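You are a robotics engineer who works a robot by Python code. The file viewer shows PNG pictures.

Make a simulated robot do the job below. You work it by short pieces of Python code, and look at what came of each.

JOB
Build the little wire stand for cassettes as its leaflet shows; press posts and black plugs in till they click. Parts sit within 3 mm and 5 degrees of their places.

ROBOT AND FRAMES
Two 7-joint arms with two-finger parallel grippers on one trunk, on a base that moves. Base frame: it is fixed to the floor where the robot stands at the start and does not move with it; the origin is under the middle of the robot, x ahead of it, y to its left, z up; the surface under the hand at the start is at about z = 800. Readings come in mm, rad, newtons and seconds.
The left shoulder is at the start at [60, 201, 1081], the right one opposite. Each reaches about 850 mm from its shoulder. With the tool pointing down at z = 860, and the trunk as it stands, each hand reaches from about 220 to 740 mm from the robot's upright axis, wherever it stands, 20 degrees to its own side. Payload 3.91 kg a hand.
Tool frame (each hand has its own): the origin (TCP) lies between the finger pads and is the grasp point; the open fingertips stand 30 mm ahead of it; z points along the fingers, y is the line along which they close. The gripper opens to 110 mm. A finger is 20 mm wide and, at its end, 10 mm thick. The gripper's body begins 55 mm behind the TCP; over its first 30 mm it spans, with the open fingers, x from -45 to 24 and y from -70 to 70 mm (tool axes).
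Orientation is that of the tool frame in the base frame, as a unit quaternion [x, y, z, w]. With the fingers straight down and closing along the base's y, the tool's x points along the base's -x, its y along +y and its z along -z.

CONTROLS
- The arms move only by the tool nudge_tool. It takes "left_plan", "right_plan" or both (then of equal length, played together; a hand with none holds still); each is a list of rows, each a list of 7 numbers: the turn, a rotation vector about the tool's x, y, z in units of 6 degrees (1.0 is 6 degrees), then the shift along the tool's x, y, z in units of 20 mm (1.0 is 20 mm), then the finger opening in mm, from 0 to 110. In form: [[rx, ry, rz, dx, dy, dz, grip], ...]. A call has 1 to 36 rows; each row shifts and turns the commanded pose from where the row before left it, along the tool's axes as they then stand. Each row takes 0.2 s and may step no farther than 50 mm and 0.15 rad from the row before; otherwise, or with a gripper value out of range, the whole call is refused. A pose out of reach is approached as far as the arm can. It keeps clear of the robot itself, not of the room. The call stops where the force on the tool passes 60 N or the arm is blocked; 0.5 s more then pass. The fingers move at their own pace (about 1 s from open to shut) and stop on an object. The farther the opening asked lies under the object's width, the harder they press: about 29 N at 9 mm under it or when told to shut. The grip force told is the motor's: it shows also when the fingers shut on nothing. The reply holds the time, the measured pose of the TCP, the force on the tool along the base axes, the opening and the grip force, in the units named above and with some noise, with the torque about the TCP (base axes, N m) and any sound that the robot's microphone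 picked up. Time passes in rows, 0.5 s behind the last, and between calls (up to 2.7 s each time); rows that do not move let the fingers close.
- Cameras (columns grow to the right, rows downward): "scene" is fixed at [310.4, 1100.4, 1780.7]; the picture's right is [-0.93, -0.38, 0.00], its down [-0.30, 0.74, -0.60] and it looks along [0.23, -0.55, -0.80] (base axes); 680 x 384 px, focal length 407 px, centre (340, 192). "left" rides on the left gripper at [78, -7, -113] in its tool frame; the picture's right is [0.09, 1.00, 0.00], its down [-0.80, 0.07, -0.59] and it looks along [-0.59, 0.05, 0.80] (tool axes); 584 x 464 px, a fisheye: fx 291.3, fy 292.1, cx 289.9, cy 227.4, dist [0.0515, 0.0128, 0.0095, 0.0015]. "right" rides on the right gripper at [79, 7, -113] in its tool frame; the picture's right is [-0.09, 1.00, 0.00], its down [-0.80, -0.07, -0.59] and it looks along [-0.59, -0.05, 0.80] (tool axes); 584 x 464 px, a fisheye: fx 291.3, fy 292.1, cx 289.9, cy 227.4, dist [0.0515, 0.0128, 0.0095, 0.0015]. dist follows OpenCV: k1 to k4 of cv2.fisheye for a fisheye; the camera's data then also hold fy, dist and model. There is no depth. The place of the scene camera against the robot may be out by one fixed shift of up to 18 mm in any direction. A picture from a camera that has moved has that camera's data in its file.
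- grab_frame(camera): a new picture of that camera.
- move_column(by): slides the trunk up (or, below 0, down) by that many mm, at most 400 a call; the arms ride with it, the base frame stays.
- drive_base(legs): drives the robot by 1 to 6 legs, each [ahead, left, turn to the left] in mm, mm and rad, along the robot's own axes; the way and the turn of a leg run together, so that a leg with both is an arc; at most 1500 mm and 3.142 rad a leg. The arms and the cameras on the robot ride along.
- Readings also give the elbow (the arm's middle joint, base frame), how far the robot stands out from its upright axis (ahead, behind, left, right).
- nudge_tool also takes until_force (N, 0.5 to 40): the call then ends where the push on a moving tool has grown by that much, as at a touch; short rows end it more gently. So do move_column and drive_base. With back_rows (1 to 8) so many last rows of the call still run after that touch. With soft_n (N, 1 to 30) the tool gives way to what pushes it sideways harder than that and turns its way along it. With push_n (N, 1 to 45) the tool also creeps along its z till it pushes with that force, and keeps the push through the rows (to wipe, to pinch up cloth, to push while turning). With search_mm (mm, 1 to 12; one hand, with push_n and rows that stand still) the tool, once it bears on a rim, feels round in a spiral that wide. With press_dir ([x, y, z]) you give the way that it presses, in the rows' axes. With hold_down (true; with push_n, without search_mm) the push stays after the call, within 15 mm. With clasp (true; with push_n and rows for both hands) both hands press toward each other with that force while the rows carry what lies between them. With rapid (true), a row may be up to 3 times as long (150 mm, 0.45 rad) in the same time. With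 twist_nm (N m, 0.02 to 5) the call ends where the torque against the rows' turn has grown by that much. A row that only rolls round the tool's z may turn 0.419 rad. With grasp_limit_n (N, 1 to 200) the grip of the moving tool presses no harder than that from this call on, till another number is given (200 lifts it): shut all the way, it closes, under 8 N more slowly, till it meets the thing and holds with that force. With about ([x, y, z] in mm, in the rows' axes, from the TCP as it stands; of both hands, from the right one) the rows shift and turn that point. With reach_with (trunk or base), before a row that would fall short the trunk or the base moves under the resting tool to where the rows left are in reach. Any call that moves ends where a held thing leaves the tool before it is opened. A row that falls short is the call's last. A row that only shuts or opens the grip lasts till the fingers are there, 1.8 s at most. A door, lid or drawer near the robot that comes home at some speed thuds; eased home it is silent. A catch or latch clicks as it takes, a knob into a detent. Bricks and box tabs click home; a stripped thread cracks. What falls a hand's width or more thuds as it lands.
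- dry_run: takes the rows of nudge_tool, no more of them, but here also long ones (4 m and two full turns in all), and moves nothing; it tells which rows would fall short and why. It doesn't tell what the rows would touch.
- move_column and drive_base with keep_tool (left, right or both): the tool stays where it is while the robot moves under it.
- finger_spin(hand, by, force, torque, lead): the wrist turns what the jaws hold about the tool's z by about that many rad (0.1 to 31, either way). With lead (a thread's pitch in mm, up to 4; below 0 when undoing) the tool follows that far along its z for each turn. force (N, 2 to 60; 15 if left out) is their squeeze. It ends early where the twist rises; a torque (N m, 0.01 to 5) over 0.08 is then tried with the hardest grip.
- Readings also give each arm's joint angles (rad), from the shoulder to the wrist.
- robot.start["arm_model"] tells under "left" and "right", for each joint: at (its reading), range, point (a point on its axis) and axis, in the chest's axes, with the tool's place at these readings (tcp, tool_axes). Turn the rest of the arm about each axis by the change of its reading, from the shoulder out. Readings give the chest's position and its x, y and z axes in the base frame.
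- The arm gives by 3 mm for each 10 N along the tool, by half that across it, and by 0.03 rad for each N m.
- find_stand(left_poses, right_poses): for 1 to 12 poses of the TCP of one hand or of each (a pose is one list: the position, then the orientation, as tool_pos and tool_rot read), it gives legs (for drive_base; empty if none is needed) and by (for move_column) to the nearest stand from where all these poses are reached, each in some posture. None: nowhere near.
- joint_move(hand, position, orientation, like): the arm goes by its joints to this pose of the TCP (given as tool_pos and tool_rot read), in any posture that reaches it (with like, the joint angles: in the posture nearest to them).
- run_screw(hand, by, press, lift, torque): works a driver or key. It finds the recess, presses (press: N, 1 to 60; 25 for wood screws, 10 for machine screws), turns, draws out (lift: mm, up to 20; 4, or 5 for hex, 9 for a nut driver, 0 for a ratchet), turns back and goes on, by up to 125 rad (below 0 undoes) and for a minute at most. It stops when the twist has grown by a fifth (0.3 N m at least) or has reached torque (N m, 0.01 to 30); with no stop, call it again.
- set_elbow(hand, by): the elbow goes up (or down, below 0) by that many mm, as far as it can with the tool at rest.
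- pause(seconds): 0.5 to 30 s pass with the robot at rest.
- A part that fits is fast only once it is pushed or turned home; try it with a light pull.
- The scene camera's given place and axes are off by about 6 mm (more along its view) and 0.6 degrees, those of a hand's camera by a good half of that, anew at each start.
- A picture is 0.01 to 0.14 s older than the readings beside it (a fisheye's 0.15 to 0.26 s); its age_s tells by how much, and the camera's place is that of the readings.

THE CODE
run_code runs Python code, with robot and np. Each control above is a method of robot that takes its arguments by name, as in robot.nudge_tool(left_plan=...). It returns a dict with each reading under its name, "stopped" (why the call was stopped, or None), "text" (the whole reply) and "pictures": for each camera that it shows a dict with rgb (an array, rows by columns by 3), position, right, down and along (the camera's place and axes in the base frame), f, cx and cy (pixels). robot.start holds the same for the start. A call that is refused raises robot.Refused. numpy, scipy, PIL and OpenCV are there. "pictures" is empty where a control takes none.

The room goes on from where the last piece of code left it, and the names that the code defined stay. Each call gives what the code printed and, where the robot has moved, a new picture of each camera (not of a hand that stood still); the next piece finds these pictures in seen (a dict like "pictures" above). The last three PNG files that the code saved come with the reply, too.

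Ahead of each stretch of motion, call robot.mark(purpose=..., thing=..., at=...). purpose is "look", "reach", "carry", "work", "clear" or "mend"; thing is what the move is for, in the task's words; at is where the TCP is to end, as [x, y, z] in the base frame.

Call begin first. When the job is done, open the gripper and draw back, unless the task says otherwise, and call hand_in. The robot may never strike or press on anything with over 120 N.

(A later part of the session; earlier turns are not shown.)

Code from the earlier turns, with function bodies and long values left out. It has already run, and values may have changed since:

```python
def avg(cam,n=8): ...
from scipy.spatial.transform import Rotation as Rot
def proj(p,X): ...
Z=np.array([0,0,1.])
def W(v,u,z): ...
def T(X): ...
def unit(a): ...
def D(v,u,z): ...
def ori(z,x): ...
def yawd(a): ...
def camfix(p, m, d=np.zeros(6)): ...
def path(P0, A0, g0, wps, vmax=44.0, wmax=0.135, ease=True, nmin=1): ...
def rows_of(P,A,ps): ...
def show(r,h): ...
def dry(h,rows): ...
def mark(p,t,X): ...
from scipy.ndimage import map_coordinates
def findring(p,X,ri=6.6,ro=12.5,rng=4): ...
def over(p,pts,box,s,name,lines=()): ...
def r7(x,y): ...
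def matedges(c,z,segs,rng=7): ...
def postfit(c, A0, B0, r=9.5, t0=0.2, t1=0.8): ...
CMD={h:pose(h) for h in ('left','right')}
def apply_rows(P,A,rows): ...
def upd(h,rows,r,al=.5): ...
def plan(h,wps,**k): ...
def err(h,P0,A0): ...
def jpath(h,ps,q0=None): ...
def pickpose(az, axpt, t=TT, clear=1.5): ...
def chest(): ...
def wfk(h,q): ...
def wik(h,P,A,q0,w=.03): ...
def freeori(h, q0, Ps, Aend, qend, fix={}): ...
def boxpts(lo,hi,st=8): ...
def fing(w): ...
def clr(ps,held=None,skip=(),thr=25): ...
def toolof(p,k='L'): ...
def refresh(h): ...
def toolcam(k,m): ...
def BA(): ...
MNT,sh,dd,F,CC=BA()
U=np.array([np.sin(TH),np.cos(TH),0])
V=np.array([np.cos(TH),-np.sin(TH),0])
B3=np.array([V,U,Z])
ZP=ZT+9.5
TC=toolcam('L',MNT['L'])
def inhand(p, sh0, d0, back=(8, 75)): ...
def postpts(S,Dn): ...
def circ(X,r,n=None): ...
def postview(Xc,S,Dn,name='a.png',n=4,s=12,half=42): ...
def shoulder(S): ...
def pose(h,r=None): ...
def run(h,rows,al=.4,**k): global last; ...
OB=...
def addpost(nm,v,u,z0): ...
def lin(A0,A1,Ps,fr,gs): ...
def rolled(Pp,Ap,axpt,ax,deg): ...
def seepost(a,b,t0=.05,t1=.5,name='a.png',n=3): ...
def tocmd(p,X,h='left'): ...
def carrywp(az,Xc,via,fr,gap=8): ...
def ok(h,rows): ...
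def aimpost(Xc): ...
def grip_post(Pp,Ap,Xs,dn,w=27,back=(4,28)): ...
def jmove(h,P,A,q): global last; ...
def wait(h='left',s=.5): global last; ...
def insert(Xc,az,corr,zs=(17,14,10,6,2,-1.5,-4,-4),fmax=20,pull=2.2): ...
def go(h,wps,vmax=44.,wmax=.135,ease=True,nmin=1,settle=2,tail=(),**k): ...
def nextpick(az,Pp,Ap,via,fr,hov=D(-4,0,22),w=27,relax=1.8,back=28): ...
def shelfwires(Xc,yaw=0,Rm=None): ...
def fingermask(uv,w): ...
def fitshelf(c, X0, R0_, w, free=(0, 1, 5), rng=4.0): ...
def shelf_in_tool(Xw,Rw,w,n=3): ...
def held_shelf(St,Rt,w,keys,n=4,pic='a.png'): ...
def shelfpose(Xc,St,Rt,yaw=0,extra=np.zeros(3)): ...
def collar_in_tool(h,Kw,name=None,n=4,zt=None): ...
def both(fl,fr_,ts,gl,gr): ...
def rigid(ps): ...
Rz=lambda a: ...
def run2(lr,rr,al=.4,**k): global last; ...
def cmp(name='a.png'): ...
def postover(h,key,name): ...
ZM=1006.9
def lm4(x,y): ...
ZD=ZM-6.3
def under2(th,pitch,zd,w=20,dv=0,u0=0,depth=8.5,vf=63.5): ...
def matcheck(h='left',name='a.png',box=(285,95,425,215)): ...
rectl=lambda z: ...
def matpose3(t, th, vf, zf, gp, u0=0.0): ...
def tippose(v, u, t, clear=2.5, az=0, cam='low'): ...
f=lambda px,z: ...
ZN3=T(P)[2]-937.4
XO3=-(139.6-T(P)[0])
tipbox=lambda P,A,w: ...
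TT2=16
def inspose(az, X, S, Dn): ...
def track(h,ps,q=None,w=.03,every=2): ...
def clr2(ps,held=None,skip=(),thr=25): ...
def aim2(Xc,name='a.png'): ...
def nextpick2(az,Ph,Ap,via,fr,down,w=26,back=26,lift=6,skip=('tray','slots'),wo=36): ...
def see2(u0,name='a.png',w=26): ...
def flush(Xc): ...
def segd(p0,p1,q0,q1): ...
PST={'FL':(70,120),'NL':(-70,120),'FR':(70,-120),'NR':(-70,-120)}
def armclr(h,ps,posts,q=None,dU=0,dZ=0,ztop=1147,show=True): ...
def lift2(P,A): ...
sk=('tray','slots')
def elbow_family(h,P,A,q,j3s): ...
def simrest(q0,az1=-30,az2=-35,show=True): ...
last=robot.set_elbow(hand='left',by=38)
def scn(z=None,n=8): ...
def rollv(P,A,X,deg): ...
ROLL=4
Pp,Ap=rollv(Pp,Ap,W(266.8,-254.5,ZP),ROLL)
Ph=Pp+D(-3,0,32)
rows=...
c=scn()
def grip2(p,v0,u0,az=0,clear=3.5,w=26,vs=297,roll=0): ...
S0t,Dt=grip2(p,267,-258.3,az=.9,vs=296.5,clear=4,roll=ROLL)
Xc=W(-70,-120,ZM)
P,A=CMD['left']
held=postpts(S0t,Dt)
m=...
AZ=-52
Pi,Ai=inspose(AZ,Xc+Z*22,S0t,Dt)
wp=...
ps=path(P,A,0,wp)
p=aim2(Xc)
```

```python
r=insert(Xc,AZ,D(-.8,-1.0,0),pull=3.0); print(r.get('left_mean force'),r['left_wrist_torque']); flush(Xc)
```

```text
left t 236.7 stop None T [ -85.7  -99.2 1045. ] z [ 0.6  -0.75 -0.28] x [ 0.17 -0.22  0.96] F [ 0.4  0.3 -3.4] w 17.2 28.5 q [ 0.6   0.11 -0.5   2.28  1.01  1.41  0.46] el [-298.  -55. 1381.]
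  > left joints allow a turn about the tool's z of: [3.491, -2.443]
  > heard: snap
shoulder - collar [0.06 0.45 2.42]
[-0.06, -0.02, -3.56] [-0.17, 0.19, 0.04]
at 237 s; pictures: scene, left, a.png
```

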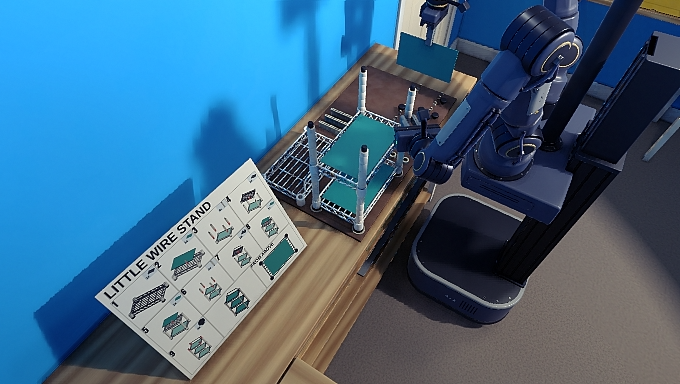

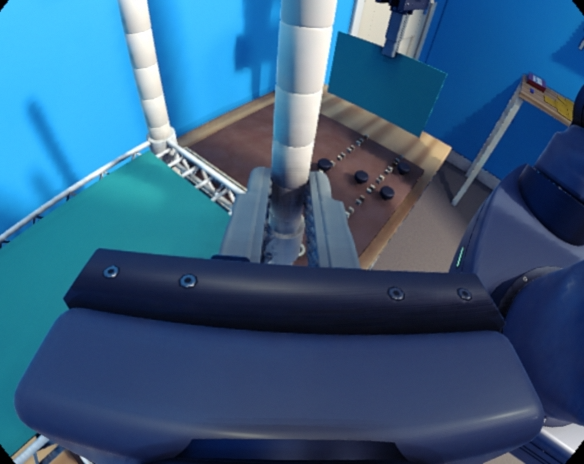

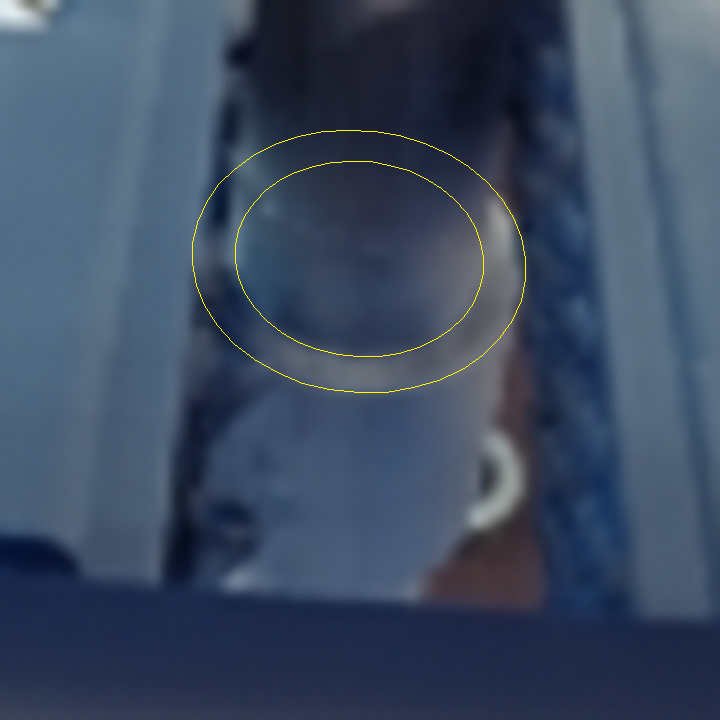

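```python
addpost('NR2',-70,-120,ZM)
P,A=CMD['left']; P0_=P-Z*3.3; Pb=P0_-yawd(AZ)*28+Z*6
q=armclr('left',path(P0_,A,36,[(Pb,A,36)]),PST)
Ag=ori(-Z,-U); Pg=W(157,11.3,864); Ph=Pg+Z*66
wp=lin(A,Ag,[W(-70,-35,1135),W(30,5,1135),W(130,11,1110),W(157,11.3,1040),Ph],[.35,.8,1,1,1],[50,80,96,96,96])
ps=path(Pb+Z*70,A,36,wp); clr2(ps,thr=35,skip=sk); q=armclr('left',ps+[(Pg,Ag,96)],PST,q,dZ=70)
Rz_=lambda d:Rot.from_rotvec(Z*np.radians(d)).as_matrix()
ps=path(Pg,Ag,0,[(Pg+Z*130,Ag,0),(W(125,8,1130),Ag,0),(W(110,4,1232),Ag,0),(W(70,0,1235),Rz_(-30)@Ag,0),(W(70,0,1235),Rz_(-120)@Ag,0),(W(70,0,1235),Rz_(-180)@Ag,0),(W(70,0,1188),Rz_(-180)@Ag,0)])
q2=armclr('left',ps,PST,q,dZ=70); track('left',[(p_-Z*70,a_,g_) for p_,a_,g_ in ps],q,every=4)
```

```text
arm {} q end [ 0.66  0.11 -0.54  2.23  0.94  1.5   0.45] el [-298.  -53. 1380.] ik err 0.0 j2min 0.11 j4max 2.26 j6max 1.5
clear 17 {('fing', 'NR2'): (18.0, 0), ('body', 'NL2'): (24.4, 2), ('fing', 'shelf2'): (18.5, 16), ('body', 'shelf2'): (14.5, 16), ('fing', 'rail'): (15.2, 16)}
arm {} q end [ 0.28  1.   -0.25  1.24 -0.15  0.79  1.27] el [ -55.  -54. 1289.] ik err 0.0 j2min -0.0 j4max 2.19 j6max 1.46
arm {} q end [ 0.31  0.29  0.11  1.36 -0.38  1.43 -1.73] el [-235.  -50. 1436.] ik err 0.0 j2min 0.28 j4max 1.36 j6max 1.59
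0 [157.  11. 820.] [ 0.26  0.94 -0.26  1.25 -0.16  0.83  1.27] 0.0 el [ -63.  -56. 1236.] wr [ 157.   11. 1025.]
4 [144.  10. 994.] [ 0.14  0.62 -0.27  1.25 -0.19  1.17  1.29] 0.0 el [-132.  -70. 1321.] wr [ 143.   10. 1199.]
8 [ 109.    4. 1162.] [ 0.02  0.42 -0.27  1.06 -0.23  1.59  1.29] 0.0 el [-191.  -81. 1362.] wr [ 109.    4. 1367.]
12 [  70.   -0. 1165.] [ 0.05  0.28 -0.2   1.23 -0.29  1.55  0.79] 0.0 el [-233.  -74. 1376.] wr [  70.    0. 1370.]
16 [  70.   -0. 1165.] [ 0.1   0.28 -0.13  1.23 -0.31  1.56  0.26] 0.0 el [-234.  -69. 1375.] wr [  70.    0. 1370.]
20 [  70.   -0. 1165.] [ 0.15  0.28 -0.06  1.23 -0.33  1.56 -0.26] 0.0 el [-235.  -65. 1373.] wr [  70.    0. 1370.]
24 [  70.   -0. 1165.] [ 0.19  0.28  0.    1.23 -0.34  1.57 -0.78] 0.0 el [-236.  -61. 1372.] wr [  70.    0. 1370.]
28 [  70.   -0. 1165.] [ 0.24  0.28  0.07  1.23 -0.36  1.57 -1.31] 0.0 el [-237.  -57. 1370.] wr [  70.    0. 1370.]
32 [  70.   -0. 1136.] [ 0.3   0.29  0.12  1.31 -0.38  1.48 -1.74] 0.0 el [-237.  -52. 1368.] wr [  70.    0. 1341.]
33 [  70.   -0. 1118.] [ 0.31  0.29  0.11  1.36 -0.38  1.43 -1.73] 0.0 el [-235.  -50. 1366.] wr [  70.    0. 1323.]
at 237 s; pictures: none, as the robot has not moved
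```

```python
P,A=CMD['left']; P1_=P-Z*4.5; P0_=P1_+Z*1.2; Pb=P0_-yawd(AZ)*28+Z*6
rows=rows_of(P,A,[(P1_,A,0),(P1_,A,0),(P0_,A,0)])+[[0]*6+[36]]+rows_of(P0_,A,[((P0_+Pb)/2,A,36),(Pb,A,36)]); ok('left',rows)
mark('clear','upper post 4',Pb)
run('left',rows)
mark('reach','top shelf with rail',Pg)
z0=last['chest position'][2]; last=robot.move_column(by=68); 
for h in ('left','right'): refresh(h); show(last,h)
dz=last['chest position'][2]-z0; print(dz,last['trunk travel left (down, up)'])
for h in ('left','right'):
    Pm,Am=pose(h); Pc,Ac=CMD[h]; print(h,T(Pm),T(Pc+Z*dz)); CMD[h]=((Pc+Z*dz)*.6+Pm*.4,Ac)
OB['rhand']=([-70,-600,940],[150,-445,1450])
P,A=CMD['left']
wp=lin(A,Ag,[W(-72,-38,1140),W(30,3,1140),W(130,11,1110),W(157,11.3,1040),Ph],[.35,.8,1,1,1],[50,80,96,96,96])
ps=path(P,A,36,wp); print(clr2(ps,thr=35,skip=sk)); q=armclr('left',ps+[(Pg,Ag,96)],PST); dry('left',rows_of(P,A,ps))
c=scn(n=12); over(c,[],(285,50,435,215),6,'b.png',[circ(W(*PST[k],ZM+126),9.5) for k in PST]+[circ(W(*PST[k],ZM+140),5) for k in PST]+[rectl(ZD+2)])
```

```text
left t 238.9 stop None T [-103.3  -77.  1050.6] z [ 0.6  -0.75 -0.28] x [ 0.17 -0.23  0.96] F [ 0.4 -0.3 -0.8] w 35.5 0.0 q [ 0.66  0.1  -0.54  2.24  0.94  1.49  0.45] el [-299.  -55. 1381.]
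  > left joints allow a turn about the tool's z of: [3.491, -2.443]
left t 240.2 stop None T [-103.2  -77.9 1116.6] z [ 0.59 -0.75 -0.28] x [ 0.17 -0.23  0.96] F [ 0.2 -0.4  0.4] w 35.5 0.0 q [ 0.69  0.1  -0.5   2.24  0.94  1.49  0.45] el [-299.  -51. 1450.]
right t 240.2 stop None T [  41.2 -519.7 1098.6] z [-0.  0. -1.] x [-1.  0.  0.] F [ 0.1 -0.6 -0.4] w 0.4 29.1 q [-0.61  0.43 -0.37  1.78 -0.21  1.05  0.38] el [-213. -622. 1456.]
68.0 [-585.0, 5.0]
left [-103.22  -77.94 1116.57] [-103.29  -77.9  1117.23]
right [  41.16 -519.7  1098.59] [  40.42 -520.42 1098.19]
clear 17 {('fing', 'NR2'): (18.3, 0), ('body', 'NL2'): (29.1, 2), ('fing', 'shelf2'): (18.5, 16), ('body', 'shelf2'): (14.5, 16), ('fing', 'rail'): (15.2, 16)}
14.5
arm {} q end [ 0.3   0.99 -0.21  1.24 -0.21  0.8   1.31] el [ -58.  -47. 1287.] ik err 0.0 j2min -0.03 j4max 2.19 j6max 1.46
dry 17 every row is in reach
at 240 s; pictures: scene, right, left, b.png
```

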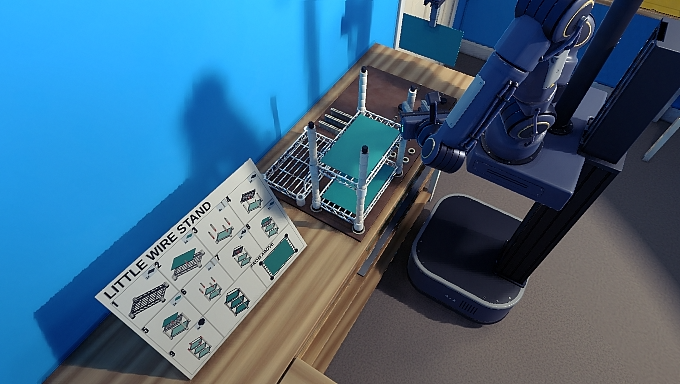

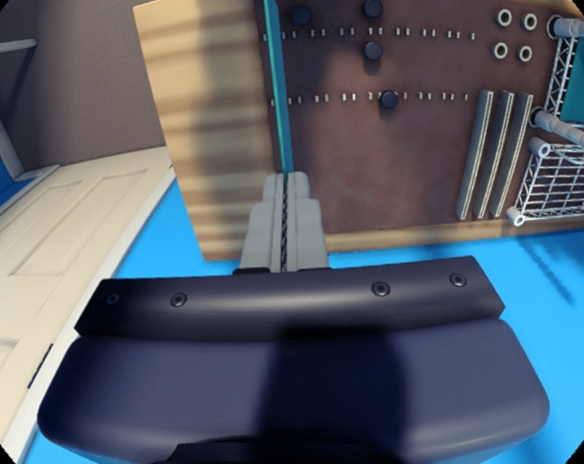

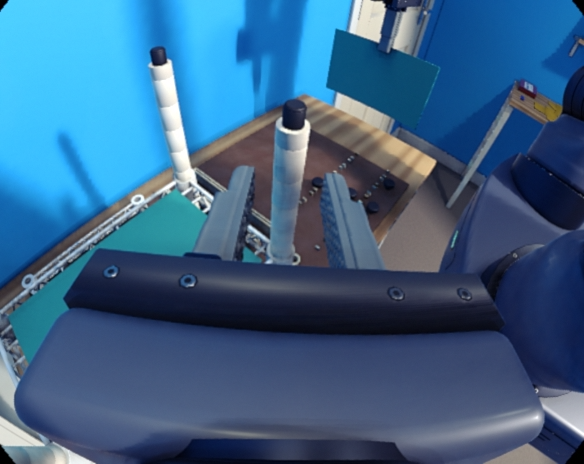

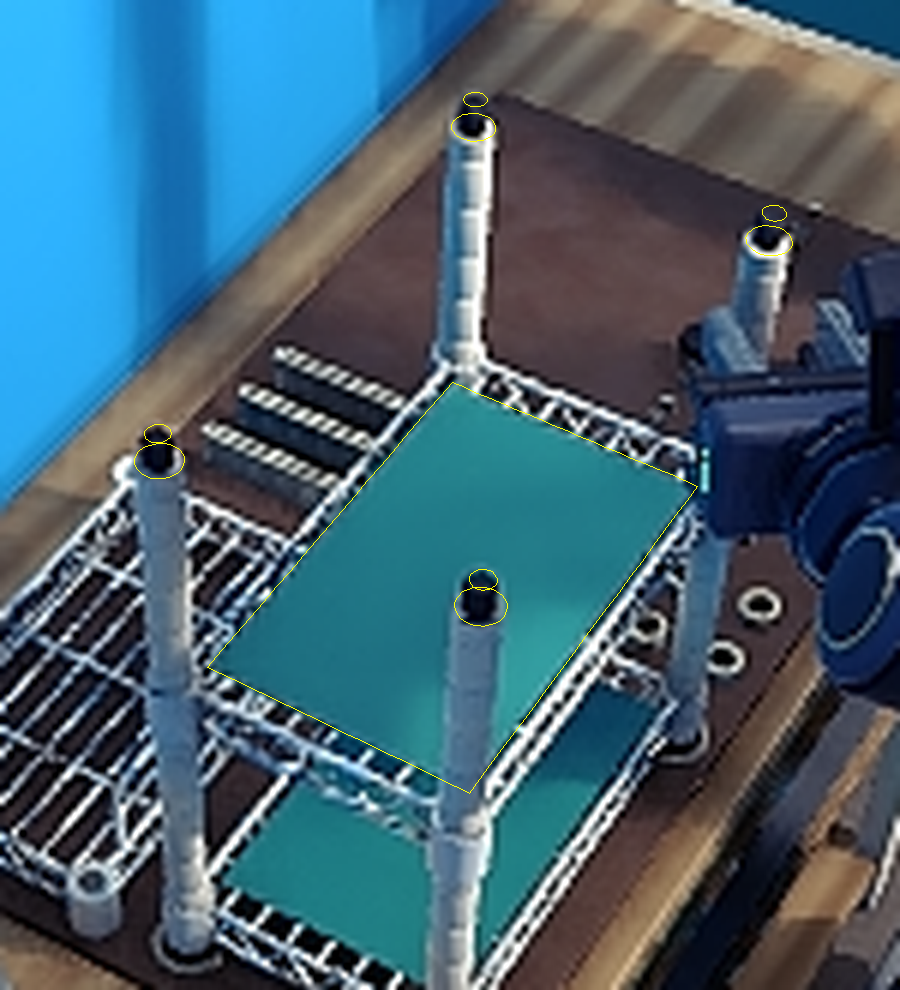

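```python
SPOST=c; LP=avg('left',8); cl=camfix(LP,MNT['L'])
Pr,Ar_=pose('right'); mr=lambda x,z:Pr+Ar_@np.array([XO3+x,0,ZN3+z])
L_=[circ(W(*PST[k],ZM+126),9.5) for k in('FR','NR')]+[circ(W(*PST[k],ZM+140),5) for k in('FR','NR')]+[circ(W(70,-120,ZM),9.5)]
L_+=[[mr(x,0) for x in np.linspace(-103.5,103.5,10)]+[mr(x,128) for x in np.linspace(103.5,-103.5,10)]+[mr(-103.5,0)]]
over(cl,[],(130,10,450,210),4,'a.png',L_)
```

```text
at 240 s; pictures: a.png
```

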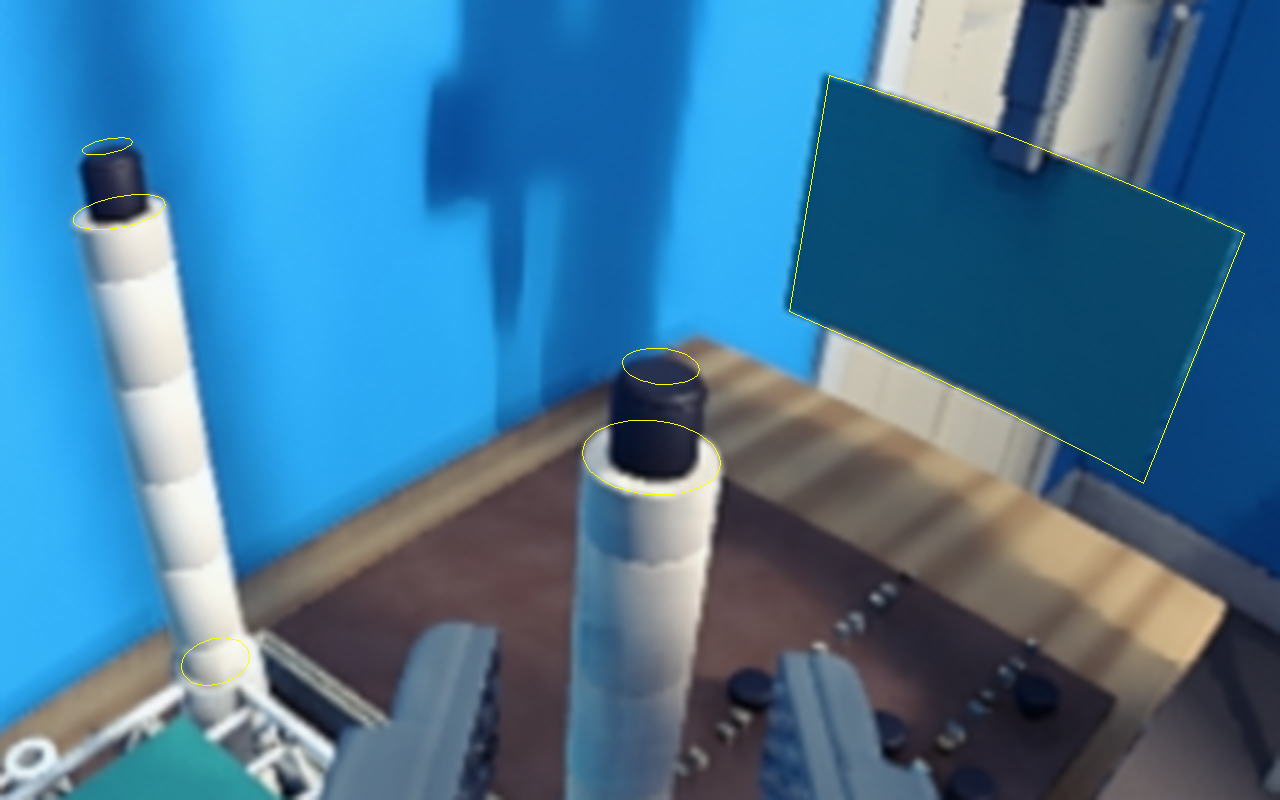

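```python
go('left',wp)
p=avg('left',6); cl=camfix(p,MNT['L'])
X0,R0=fitshelf(cl,W(187,11.3,839.3),B3.T.copy(),96)
rail=lambda X,R_,h=43,v=-70:[X+R_@np.array([v,u,h]) for u in np.linspace(-88,88,15)]
over(cl,[],(100,0,500,280),3,'a.png',[[X0+R0@np.array([v,u,-7.7]) for u in np.linspace(-118,118,20)] for v in range(-54,55,18)]+[rail(X0,R0),rail(X0,R0,-2.5),rail(X0,R0,-2.5,70)]+[circ(X0+R0@np.array([a,b,0]),12.6) for a in(-70,70) for b in(-120,120)])
```

```text
left t 244.2 stop None T [156.9   9.7 929.4] z [ 0. -0. -1.] x [ 0. -1.  0.] F [-0.5  0.2 -0.5] w 95.9 0.1 q [ 0.27  0.85 -0.18  1.28 -0.23  0.9   1.33] el [ -82.  -49. 1329.]
  > left joints allow a turn about the tool's z of: [4.712, -2.269]
  err [-0.1 -1.6 -0.6] [-0.07 -0.01  0.16]
shelf [188.6  10.  839.3] rot [ 0.    0.   -0.09] n 143 mad 0.35
at 244 s; pictures: scene, left, a.png
```

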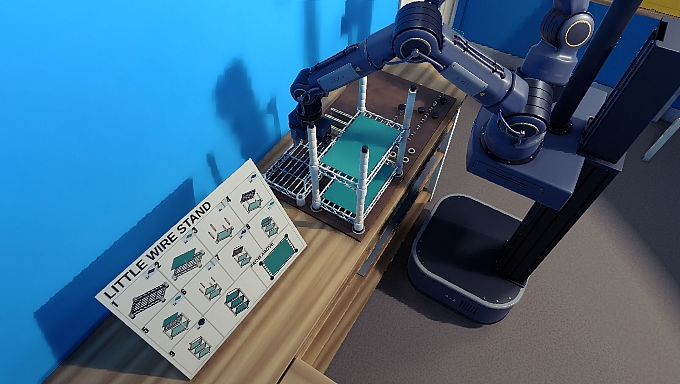

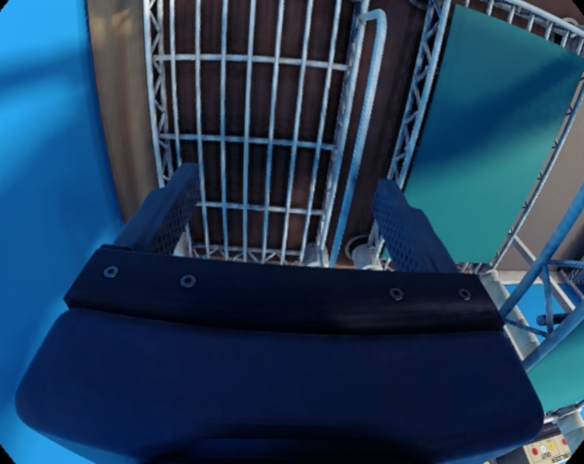

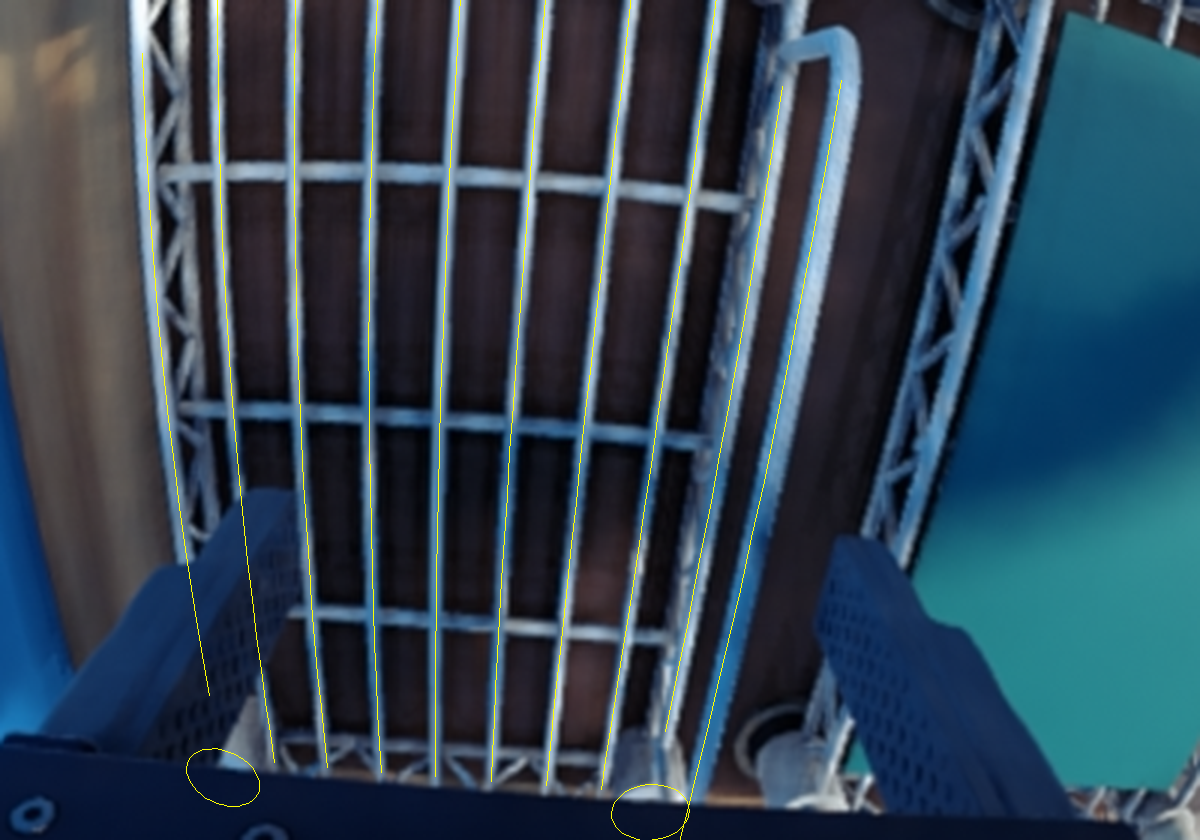

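```python
u_=T(tocmd(p,X0))[1]; print(u_)
P,A=CMD['left']; Pg=W(157,u_,864)
go('left',[(Pg+Z*7,Ag,96)],vmax=25,settle=0)
P,A=CMD['left']
rows=rows_of(P,A,[(Pg+Z*z,Ag,96) for z in (4,2,0.5,-1,-2.5,-4)]); ok('left',rows)
r=run('left',rows,until_force=3,al=0); print(T(CMD['left'][0]),T(pose('left')[0]))
```

```text
11.21228030669463
left t 245.3 stop None T [158.4  11.6 871.4] z [-0. -0. -1.] x [-0.01 -1.    0.  ] F [-0.8  0.3  0. ] w 95.9 0.0 q [ 0.3   0.97 -0.19  1.25 -0.23  0.81  1.31] el [ -65.  -46. 1294.]
  > left joints allow a turn about the tool's z of: [4.712, -2.269]
  err [1.4 0.3 0.4] [-0.16  0.16 -0.34]
left t 247.0 stop stopped in row 6 (left hand): the force on the tool changed by as much as was asked; the commanded pose now lies on the row's line, as far along as the tool got T [157.   11.5 862.6] z [-0. -0. -1.] x [-0.01 -1.    0.  ] F [0.7 0.1 1.2] w 96.0 0.6 q [ 0.31  0.98 -0.19  1.25 -0.23  0.79  1.31] el [ -62.  -46. 1290.]
  > left joints allow a turn about the tool's z of: [4.712, -2.269]
  > stopped in row 6 (left hand): the force on the tool changed by as much as was asked; the commanded pose now lies on the row's line, as far along as the tool got
[157.04  11.54 862.61] [157.04  11.54 862.61]
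at 247 s; pictures: scene, left
```

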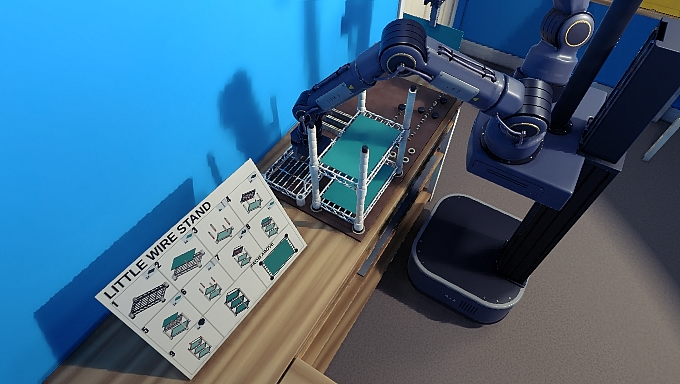

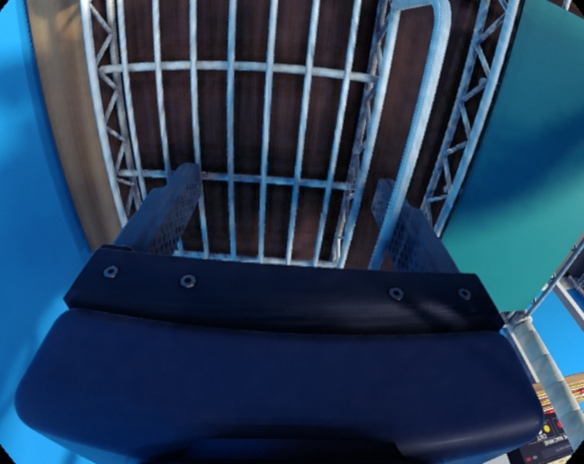

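```python
P,A=CMD['left']; P1=P+Z*1.1
rows=rows_of(P,A,[(P1,Ag,96)])+[[0]*7]*3
r=run('left',rows); print(r['left_mean force'],r['left_wrist_torque'])
P,A=pose('left')
St,Rt,p,Xw,Rw=shelf_in_tool(W(T(P)[0]+70,T(P)[1],839),B3.T.copy(),5,n=6)
cl=camfix(p,MNT['L'])
over(cl,[],(60,0,420,280),3,'a.png',[[Xw+Rw@np.array([v,u,-7.7]) for u in np.linspace(-118,118,20)] for v in range(-54,55,18)]+[[Xw+Rw@np.array([v,u,-11]) for v in np.linspace(-68,68,20)] for u in (-60,0,60)]+[rail(Xw,Rw),rail(Xw,Rw,-2.5),rail(Xw,Rw,-2.5,70)])
```

```text
left t 248.9 stop None T [156.8  12.1 864. ] z [-0.01 -0.   -1.  ] x [ 0. -1.  0.] F [-2.7  2.  -0.2] w 4.6 28.7 q [ 0.31  0.98 -0.2   1.25 -0.22  0.8   1.32] el [ -64.  -47. 1290.]
  > left joints allow a turn about the tool's z of: [4.712, -2.269]
[-1.6, 1.13, 0.2] [-0.16, 0.29, -0.07]
shelf [226.7  11.3 839. ] rot [0.   0.   0.15] n 105 mad 0.12
shelf [226.4  11.1 839.8] rot [-0.01  0.31  0.17] n 105 mad 0.13
in tool [  0.7 -69.9  24.4]
[[-0. -1.  0.]
 [-1.  0.  0.]
 [-0. -0. -1.]]
at 249 s; pictures: scene, left, a.png
```

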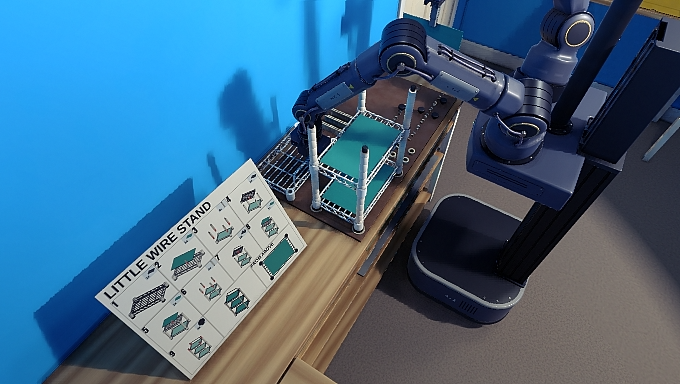

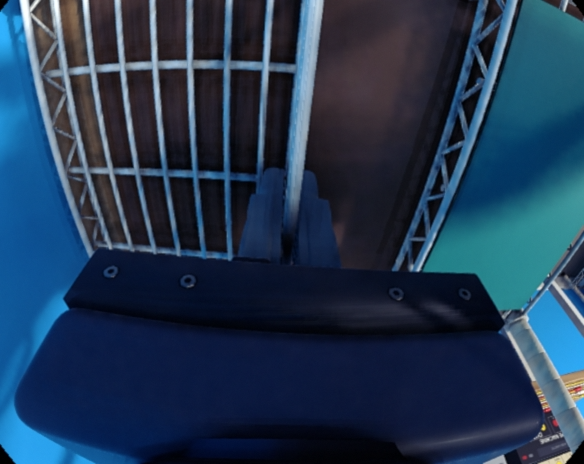

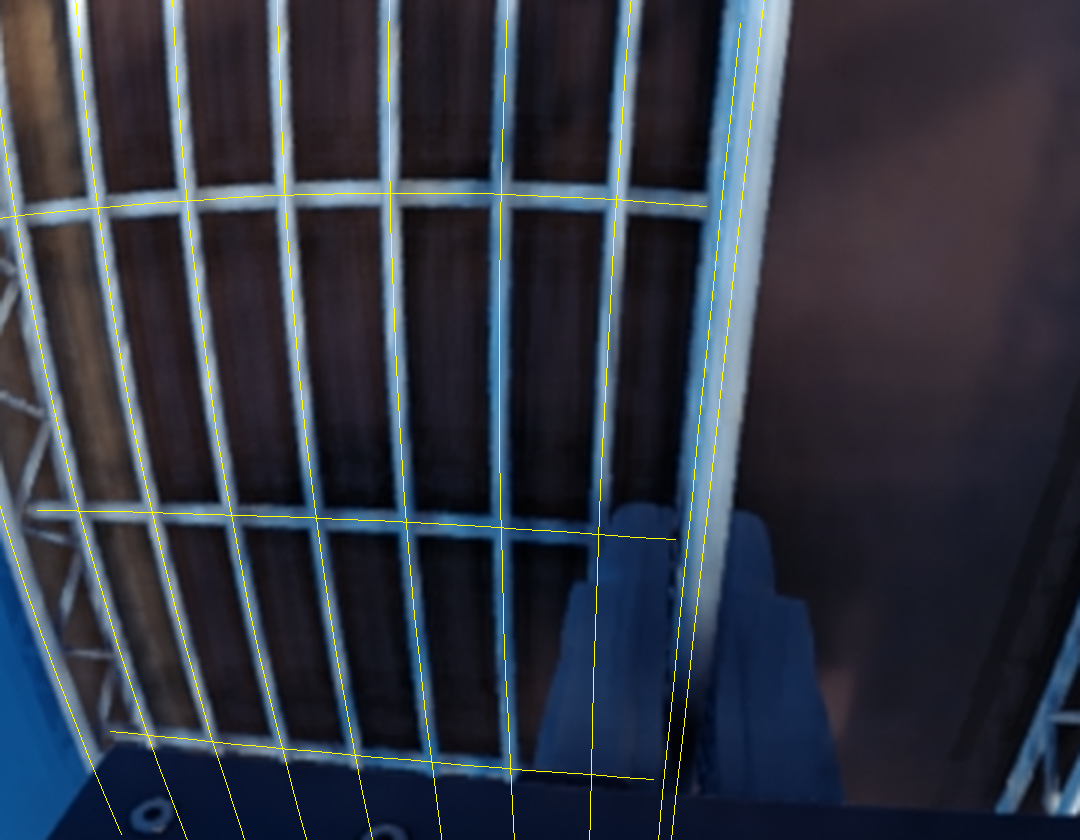

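```python
P,A=CMD['left']
mark('carry','top shelf with rail',W(70,0,1188))
r=go('left',[(P+D(-1,0,12),Ag,0),(P+D(-2,0,40),Ag,0)],vmax=18); print(r['left_mean force'],r['left_wrist_torque'])
P,A=pose('left')
St,Rt,p,Xw,Rw=shelf_in_tool(P+A@St,A@Rt,5,n=6)
```

```text
left t 250.3 stop None T [154.1  10.9 904.1] z [ 0.01  0.   -1.  ] x [ 0. -1. -0.] F [-1.2  0.2 -3.2] w 4.6 29.3 q [ 0.28  0.89 -0.2   1.29 -0.22  0.84  1.32] el [ -76.  -49. 1316.]
  > left joints allow a turn about the tool's z of: [4.712, -2.269]
  err [-0.9 -0.9  0.3] [ 0.04 -0.37  0.14]
[-0.24, -0.06, -2.84] [-0.01, 0.24, -0.01]
shelf [224.4  10.  880.1] rot [ 0.05 -0.61  0.08] n 105 mad 0.17
shelf [224.4  10.  880.2] rot [ 0.25 -0.51  0.16] n 105 mad 0.18
in tool [  0.7 -69.9  24.2]
[[-0. -1.  0.]
 [-1.  0.  0.]
 [-0. -0. -1.]]
at 250 s; pictures: scene, left
```

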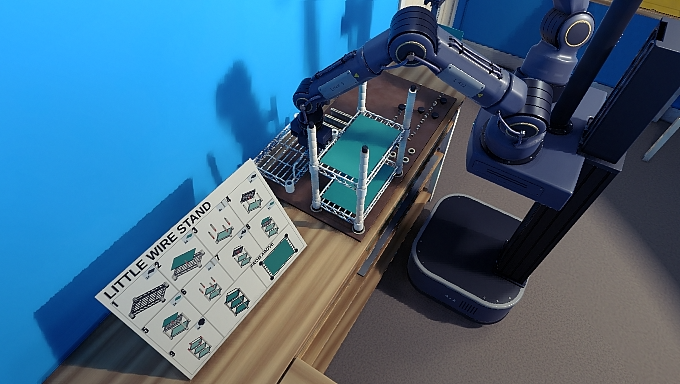

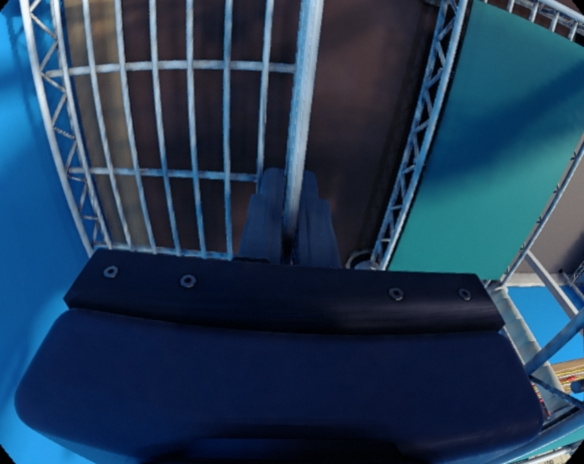

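```python
np.set_printoptions(precision=3,suppress=True); print(St,Rt)
SH=np.vstack([boxpts([-72.5,-122.5,-25],[72.5,122.5,0],10)]+[boxpts([a-12,b-12,-30],[a+12,b+12,0],8) for a in(-70,70) for b in(-120,120)]+[boxpts([-73,-99,0],[-67,99,46],10)])
heldS=St+SH@Rt.T
OB.pop('rail',None); OB.pop('top',None)
P,A=CMD['left']; ZT3=ZM+156
Pf,Af=shelfpose(W(0,0,ZT3+22),St,Rt,yaw=180); print(T(Pf),(B3@Af).round(3))
Pt=W(70,0,1228); a1=Rz_(-22)@Ag
ps1=path(P,A,0,[(W(152,11,990),Ag,0),(W(138,8,1110),Ag,0),(W(122,4,1205),Ag,0),(W(100,2,1226),Rz_(-5)@Ag,0),(Pt,a1,0)],ease=False)
ps1=[(P+(ps1[0][0]-P)*.4,A,0)]+ps1
wts=np.array([.75,1,1,1,1,1,1,1,1,1,.75]); ang=np.cumsum(wts)/wts.sum()*146
ps2=[(Pt,Rz_(-22-a_)@Ag,0) for a_ in ang]
ps3=path(Pt,ps2[-1][1],0,[(Pf+Z*12,Af,0),(Pf,Af,0)],vmax=14,wmax=.12)
ps=ps1+ps2+ps3
m=clr2(ps,held=heldS,thr=30,skip=sk); q=armclr('left',ps,PST)
rows=rows_of(P,A,ps)
for i in range(len(ps1),len(ps1)+len(ps2)): rows[i]=[0,0,rows[i][2],0,0,0,0]
rows+=[[0]*7]*2; dry('left',rows); print(np.array(rows).round(2))
```

```text
[  0.721 -69.933  24.152] [[-0.    -1.     0.002]
 [-1.     0.     0.003]
 [-0.003 -0.002 -1.   ]]
[  69.859   -0.8   1209.265] [[ 0.     1.     0.003]
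 [ 1.    -0.     0.002]
 [ 0.002  0.003 -1.   ]]
clear 26 {('body', 'shelf2'): (11.2, 1), ('held', 'wall'): (13.4, 0), ('held', 'FR2'): (8.0, 25), ('held', 'FL2'): (8.0, 25), ('held', 'NR2'): (8.0, 25), ('held', 'NL2'): (8.0, 25)}
arm {} q end [ 0.35  0.28  0.19  1.31 -0.4   1.5  -1.72] el [-239.  -48. 1435.] ik err 0.0 j2min 0.27 j4max 1.31 j6max 1.56
dry 28 every row is in reach
[[ 0.    0.    0.    0.    0.01 -0.87  0.  ]
 [-0.01  0.    0.    0.    0.02 -1.3   0.  ]
 [-0.01  0.    0.    0.01  0.09 -2.16  0.  ]
 [ 0.    0.    0.    0.04  0.18 -2.16  0.  ]
 [ 0.    0.    0.    0.06  0.28 -2.15  0.  ]
 [ 0.    0.    0.    0.07  0.3  -2.14  0.  ]
 [ 0.    0.    0.    0.08  0.26 -2.15  0.  ]
 [ 0.    0.    0.    0.11  0.47 -2.11  0.  ]
 [ 0.    0.    1.13  0.12  1.34 -1.1   0.  ]
 [ 0.    0.    1.27  0.16  0.87 -0.06  0.  ]
 [ 0.    0.    1.27  0.12  0.37 -0.02  0.  ]
 [ 0.    0.    1.74  0.    0.    0.    0.  ]
 [ 0.    0.    2.32  0.    0.    0.    0.  ]
 [ 0.    0.    2.32  0.    0.    0.    0.  ]
 [ 0.    0.    2.32  0.    0.    0.    0.  ]
 [ 0.    0.    2.32  0.    0.    0.    0.  ]
 [ 0.    0.    2.32  0.    0.    0.    0.  ]
 [ 0.    0.    2.32  0.    0.    0.    0.  ]
 [ 0.    0.    2.32  0.    0.    0.    0.  ]
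 [ 0.    0.    2.32  0.    0.    0.    0.  ]
 [ 0.    0.    2.32  0.    0.    0.    0.  ]
 [ 0.    0.    1.74  0.    0.    0.    0.  ]
 [-0.01  0.01  0.6  -0.02 -0.01  0.04  0.  ]
 [-0.02  0.01  1.   -0.02 -0.01  0.19  0.  ]
 [-0.01  0.    0.41 -0.   -0.    0.47  0.  ]
 [ 0.    0.    0.   -0.   -0.    0.24  0.  ]
 [ 0.    0.    0.    0.    0.    0.    0.  ]
 [ 0.    0.    0.    0.    0.    0.    0.  ]]
at 250 s; pictures: scene
```

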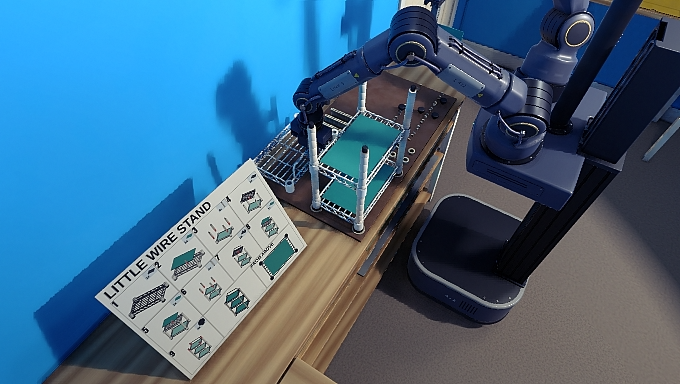

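```python
r=run('left',rows); err('left',Pf,Af); print(r['left_mean force'],r['left_wrist_torque'])
P,A=pose('left')
St2,Rt2,p,Xw,Rw=shelf_in_tool(P+A@St,A@Rt,5,n=6)
c=scn(n=12); Xw,Rw=P+A@St,A@Rt
for k in [(70,120),(-70,120),(70,-120),(-70,-120)]:
    X0_=Xw+Rw@np.array([-k[0],-k[1],0]); X,uv,s_=findring(c,X0_,6.6,12.75); print(k,'model',T(X0_).round(1),'seen',T(X).round(1),round(s_,2))
over(c,[],(285,40,440,185),7,'b.png',[circ(W(*PST[k],ZM+126),9.5) for k in PST]+[circ(Xw+Rw@np.array([a,b,z]),12.6) for a in(-70,70) for b in(-120,120) for z in (0,-30)])
```

```text
left t 256.4 stop None T [  70.2   -1.4 1209.9] z [ 0.007  0.005 -1.   ] x [-0.008  1.     0.005] F [-0.8 -0.8 -3.4] w 4.6 29.5 q [ 0.3   0.27  0.13  1.32 -0.38  1.49 -1.72] el [-245.  -50. 1437.]
  > left joints allow a turn about the tool's z of: [1.396, -4.887]
  err [ 0.4 -0.6  0.7] [ 0.16 -0.25  0.46]
[0.09, 0.29, -3.26] [-0.03, -0.24, 0.01]
shelf [   0.5   -0.6 1185.3] rot [   0.4     0.24 -179.36] n 89 mad 0.4
shelf [   0.2   -0.9 1184. ] rot [  -1.37    1.01 -179.58] n 87 mad 0.54
in tool [  0.1 -70.7  25.6]
[[-0.    -1.    -0.008]
 [-1.     0.     0.022]
 [-0.022  0.008 -1.   ]]
(70, 120) model [  69.5  119.5 1185.9] seen [  67.5  119.6 1185.9] 1.87
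(-70, 120) model [ -70.5  118.4 1185.3] seen [ -72.   118.9 1185.3] 1.78
(70, -120) model [  71.4 -120.5 1185.3] seen [  68.4 -121.4 1185.3] 1.07
(-70, -120) model [ -68.6 -121.6 1184.6] seen [ -70.  -121.3 1184.6] 1.87
at 256 s; pictures: scene, left, b.png
```

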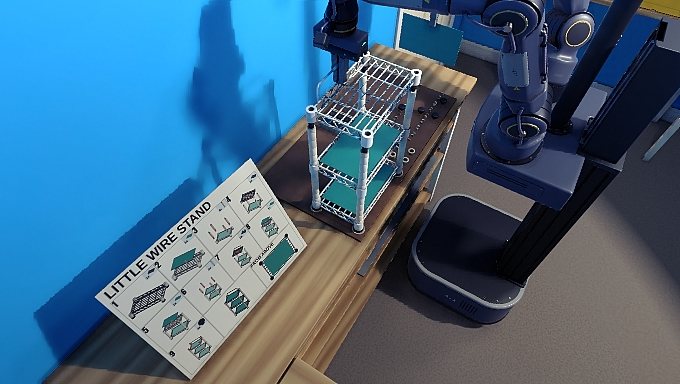

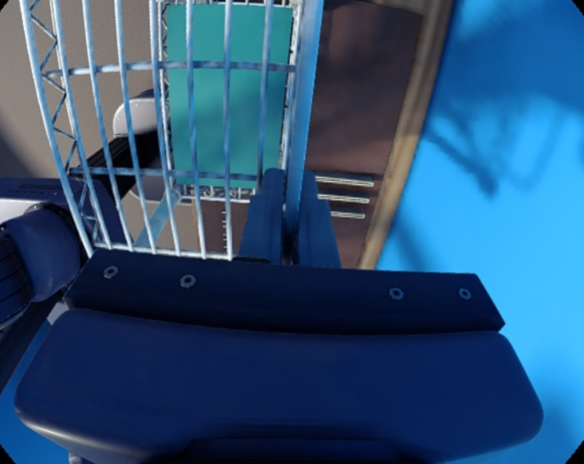

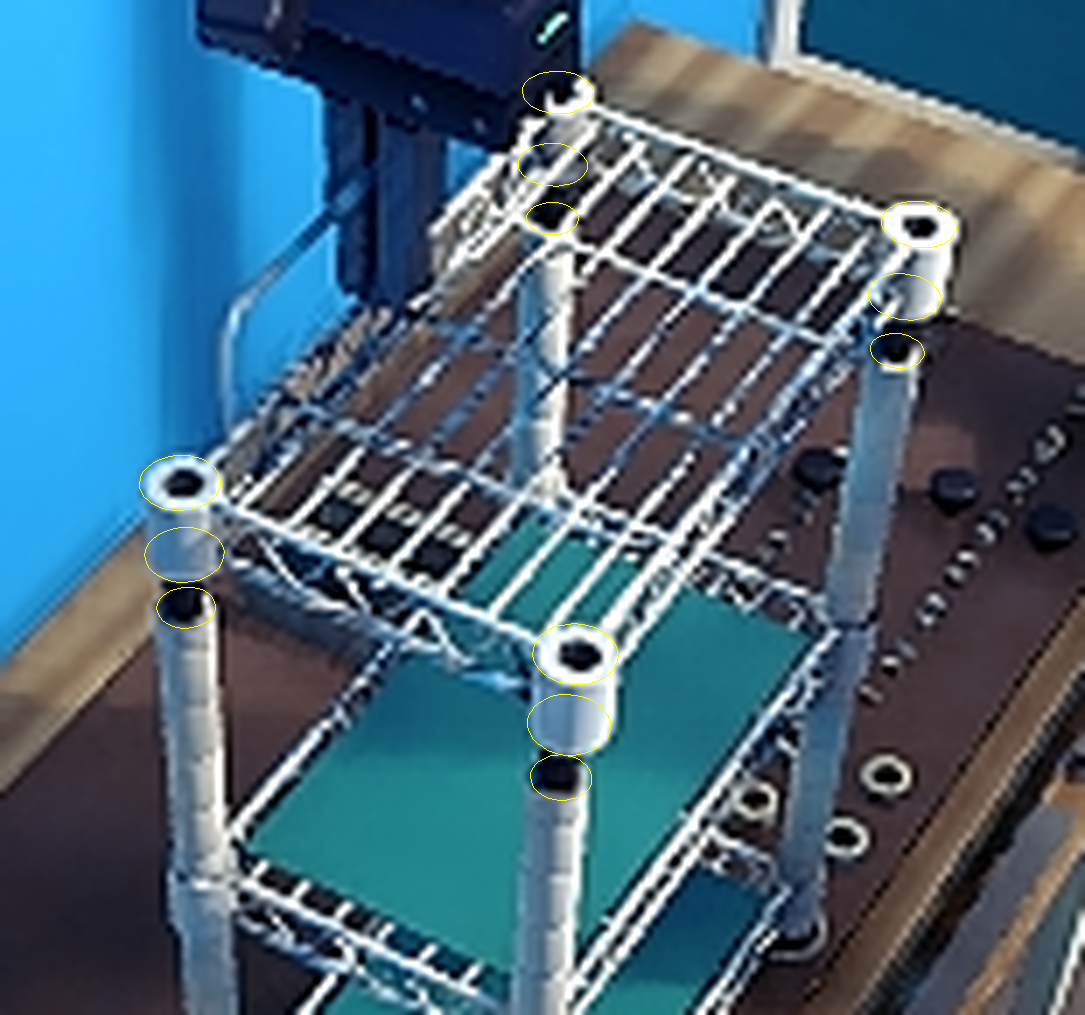

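```python
def cylfit(c,X,r,zs):
    # sideways offset (along the direction across the view) of an upright cylinder
    im=c['rgb'].astype(float); d=X-c['position']; d[2]=0; m=unit(np.cross(Z,unit(d))); m*=np.sign(m@V); s_=np.arange(-4.5,4.51,.1); e=[]
    for sg in (1,-1):
        Q=X+np.array(zs)[:,None,None]*Z+(sg*(r+s_))[None,:,None]*m; uv=proj(c,Q)
        f=np.stack([map_coordinates(im[...,k],[uv[...,1],uv[...,0]],order=3).mean(0) for k in range(3)],-1)
        g=np.linalg.norm(np.gradient(f,axis=0),axis=1)**2; w_=np.clip(g-.4*g.max(),0,None); e.append(r+(w_*s_).sum()/w_.sum())
    return round((e[0]-e[1])/2,2),round(e[0]+e[1],1)
c=scn(n=20)
for k in PST:
    print(k,'post now',cylfit(c,W(*PST[k],ZM),9.5,np.arange(90,118,1.)),'post before',cylfit(SPOST,W(*PST[k],ZM),9.5,np.arange(90,118,1.)),'low',cylfit(c,W(*PST[k],ZM),9.5,np.arange(10,40,1.)),'collar',cylfit(c,W(*PST[k],ZT3+22),12.5,np.arange(-26,-6,1.)))
p=avg('left',8); cl=camfix(p,MNT['L'])
over(cl,[],(120,0,400,260),4,'a.png',[rectl(ZD+2),[W(70,b,ZM-2.5) for b in np.linspace(-110,110,20)],[W(-70,b,ZM-2.5) for b in np.linspace(-110,110,20)],[W(a,-120,ZM-2.5) for a in np.linspace(-60,60,20)],circ(W(-70,-120,ZM),12.6),circ(W(-70,-120,ZM+60),9.5),circ(W(-70,-120,ZM+100),9.5)]+[[Xw+Rw@np.array([v,u,-7.7]) for u in np.linspace(-118,118,20)] for v in range(-54,55,18)])
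print(T(toolof(p)[0]),np.degrees(Rot.from_matrix(toolof(p)[1]@Af.T).as_rotvec()),np.degrees(Rot.from_matrix(Rot.from_quat(last['left_tool_rot']).as_matrix()@Af.T).as_rotvec()))
q=np.array(last['left_joint angles']); Pq,Aq=wfk('left',q); print(T(Pq),np.degrees(Rot.from_matrix(Aq@Af.T).as_rotvec()))
```

```text
FL post now (np.float64(0.56), np.float64(19.4)) post before (np.float64(0.8), np.float64(22.8)) low (np.float64(0.66), np.float64(19.2)) collar (np.float64(0.45), np.float64(19.7))
NL post now (np.float64(0.59), np.float64(19.2)) post before (np.float64(1.22), np.float64(18.4)) low (np.float64(0.72), np.float64(20.6)) collar (np.float64(-1.71), np.float64(25.4))
FR post now (np.float64(1.06), np.float64(20.8)) post before (np.float64(0.71), np.float64(19.9)) low (np.float64(1.01), np.float64(20.4)) collar (np.float64(-0.48), np.float64(23.8))
NR post now (np.float64(0.71), np.float64(20.1)) post before (np.float64(0.63), np.float64(19.7)) low (np.float64(0.84), np.float64(19.3)) collar (np.float64(0.71), np.float64(25.6))
[  70.733   -0.581 1210.095] [ 0.032 -0.232  0.421] [ 0.192 -0.319  0.49 ]
[  68.489   -2.433 1209.188] [ 0.065 -0.182  0.505]
at 256 s; pictures: a.png
```

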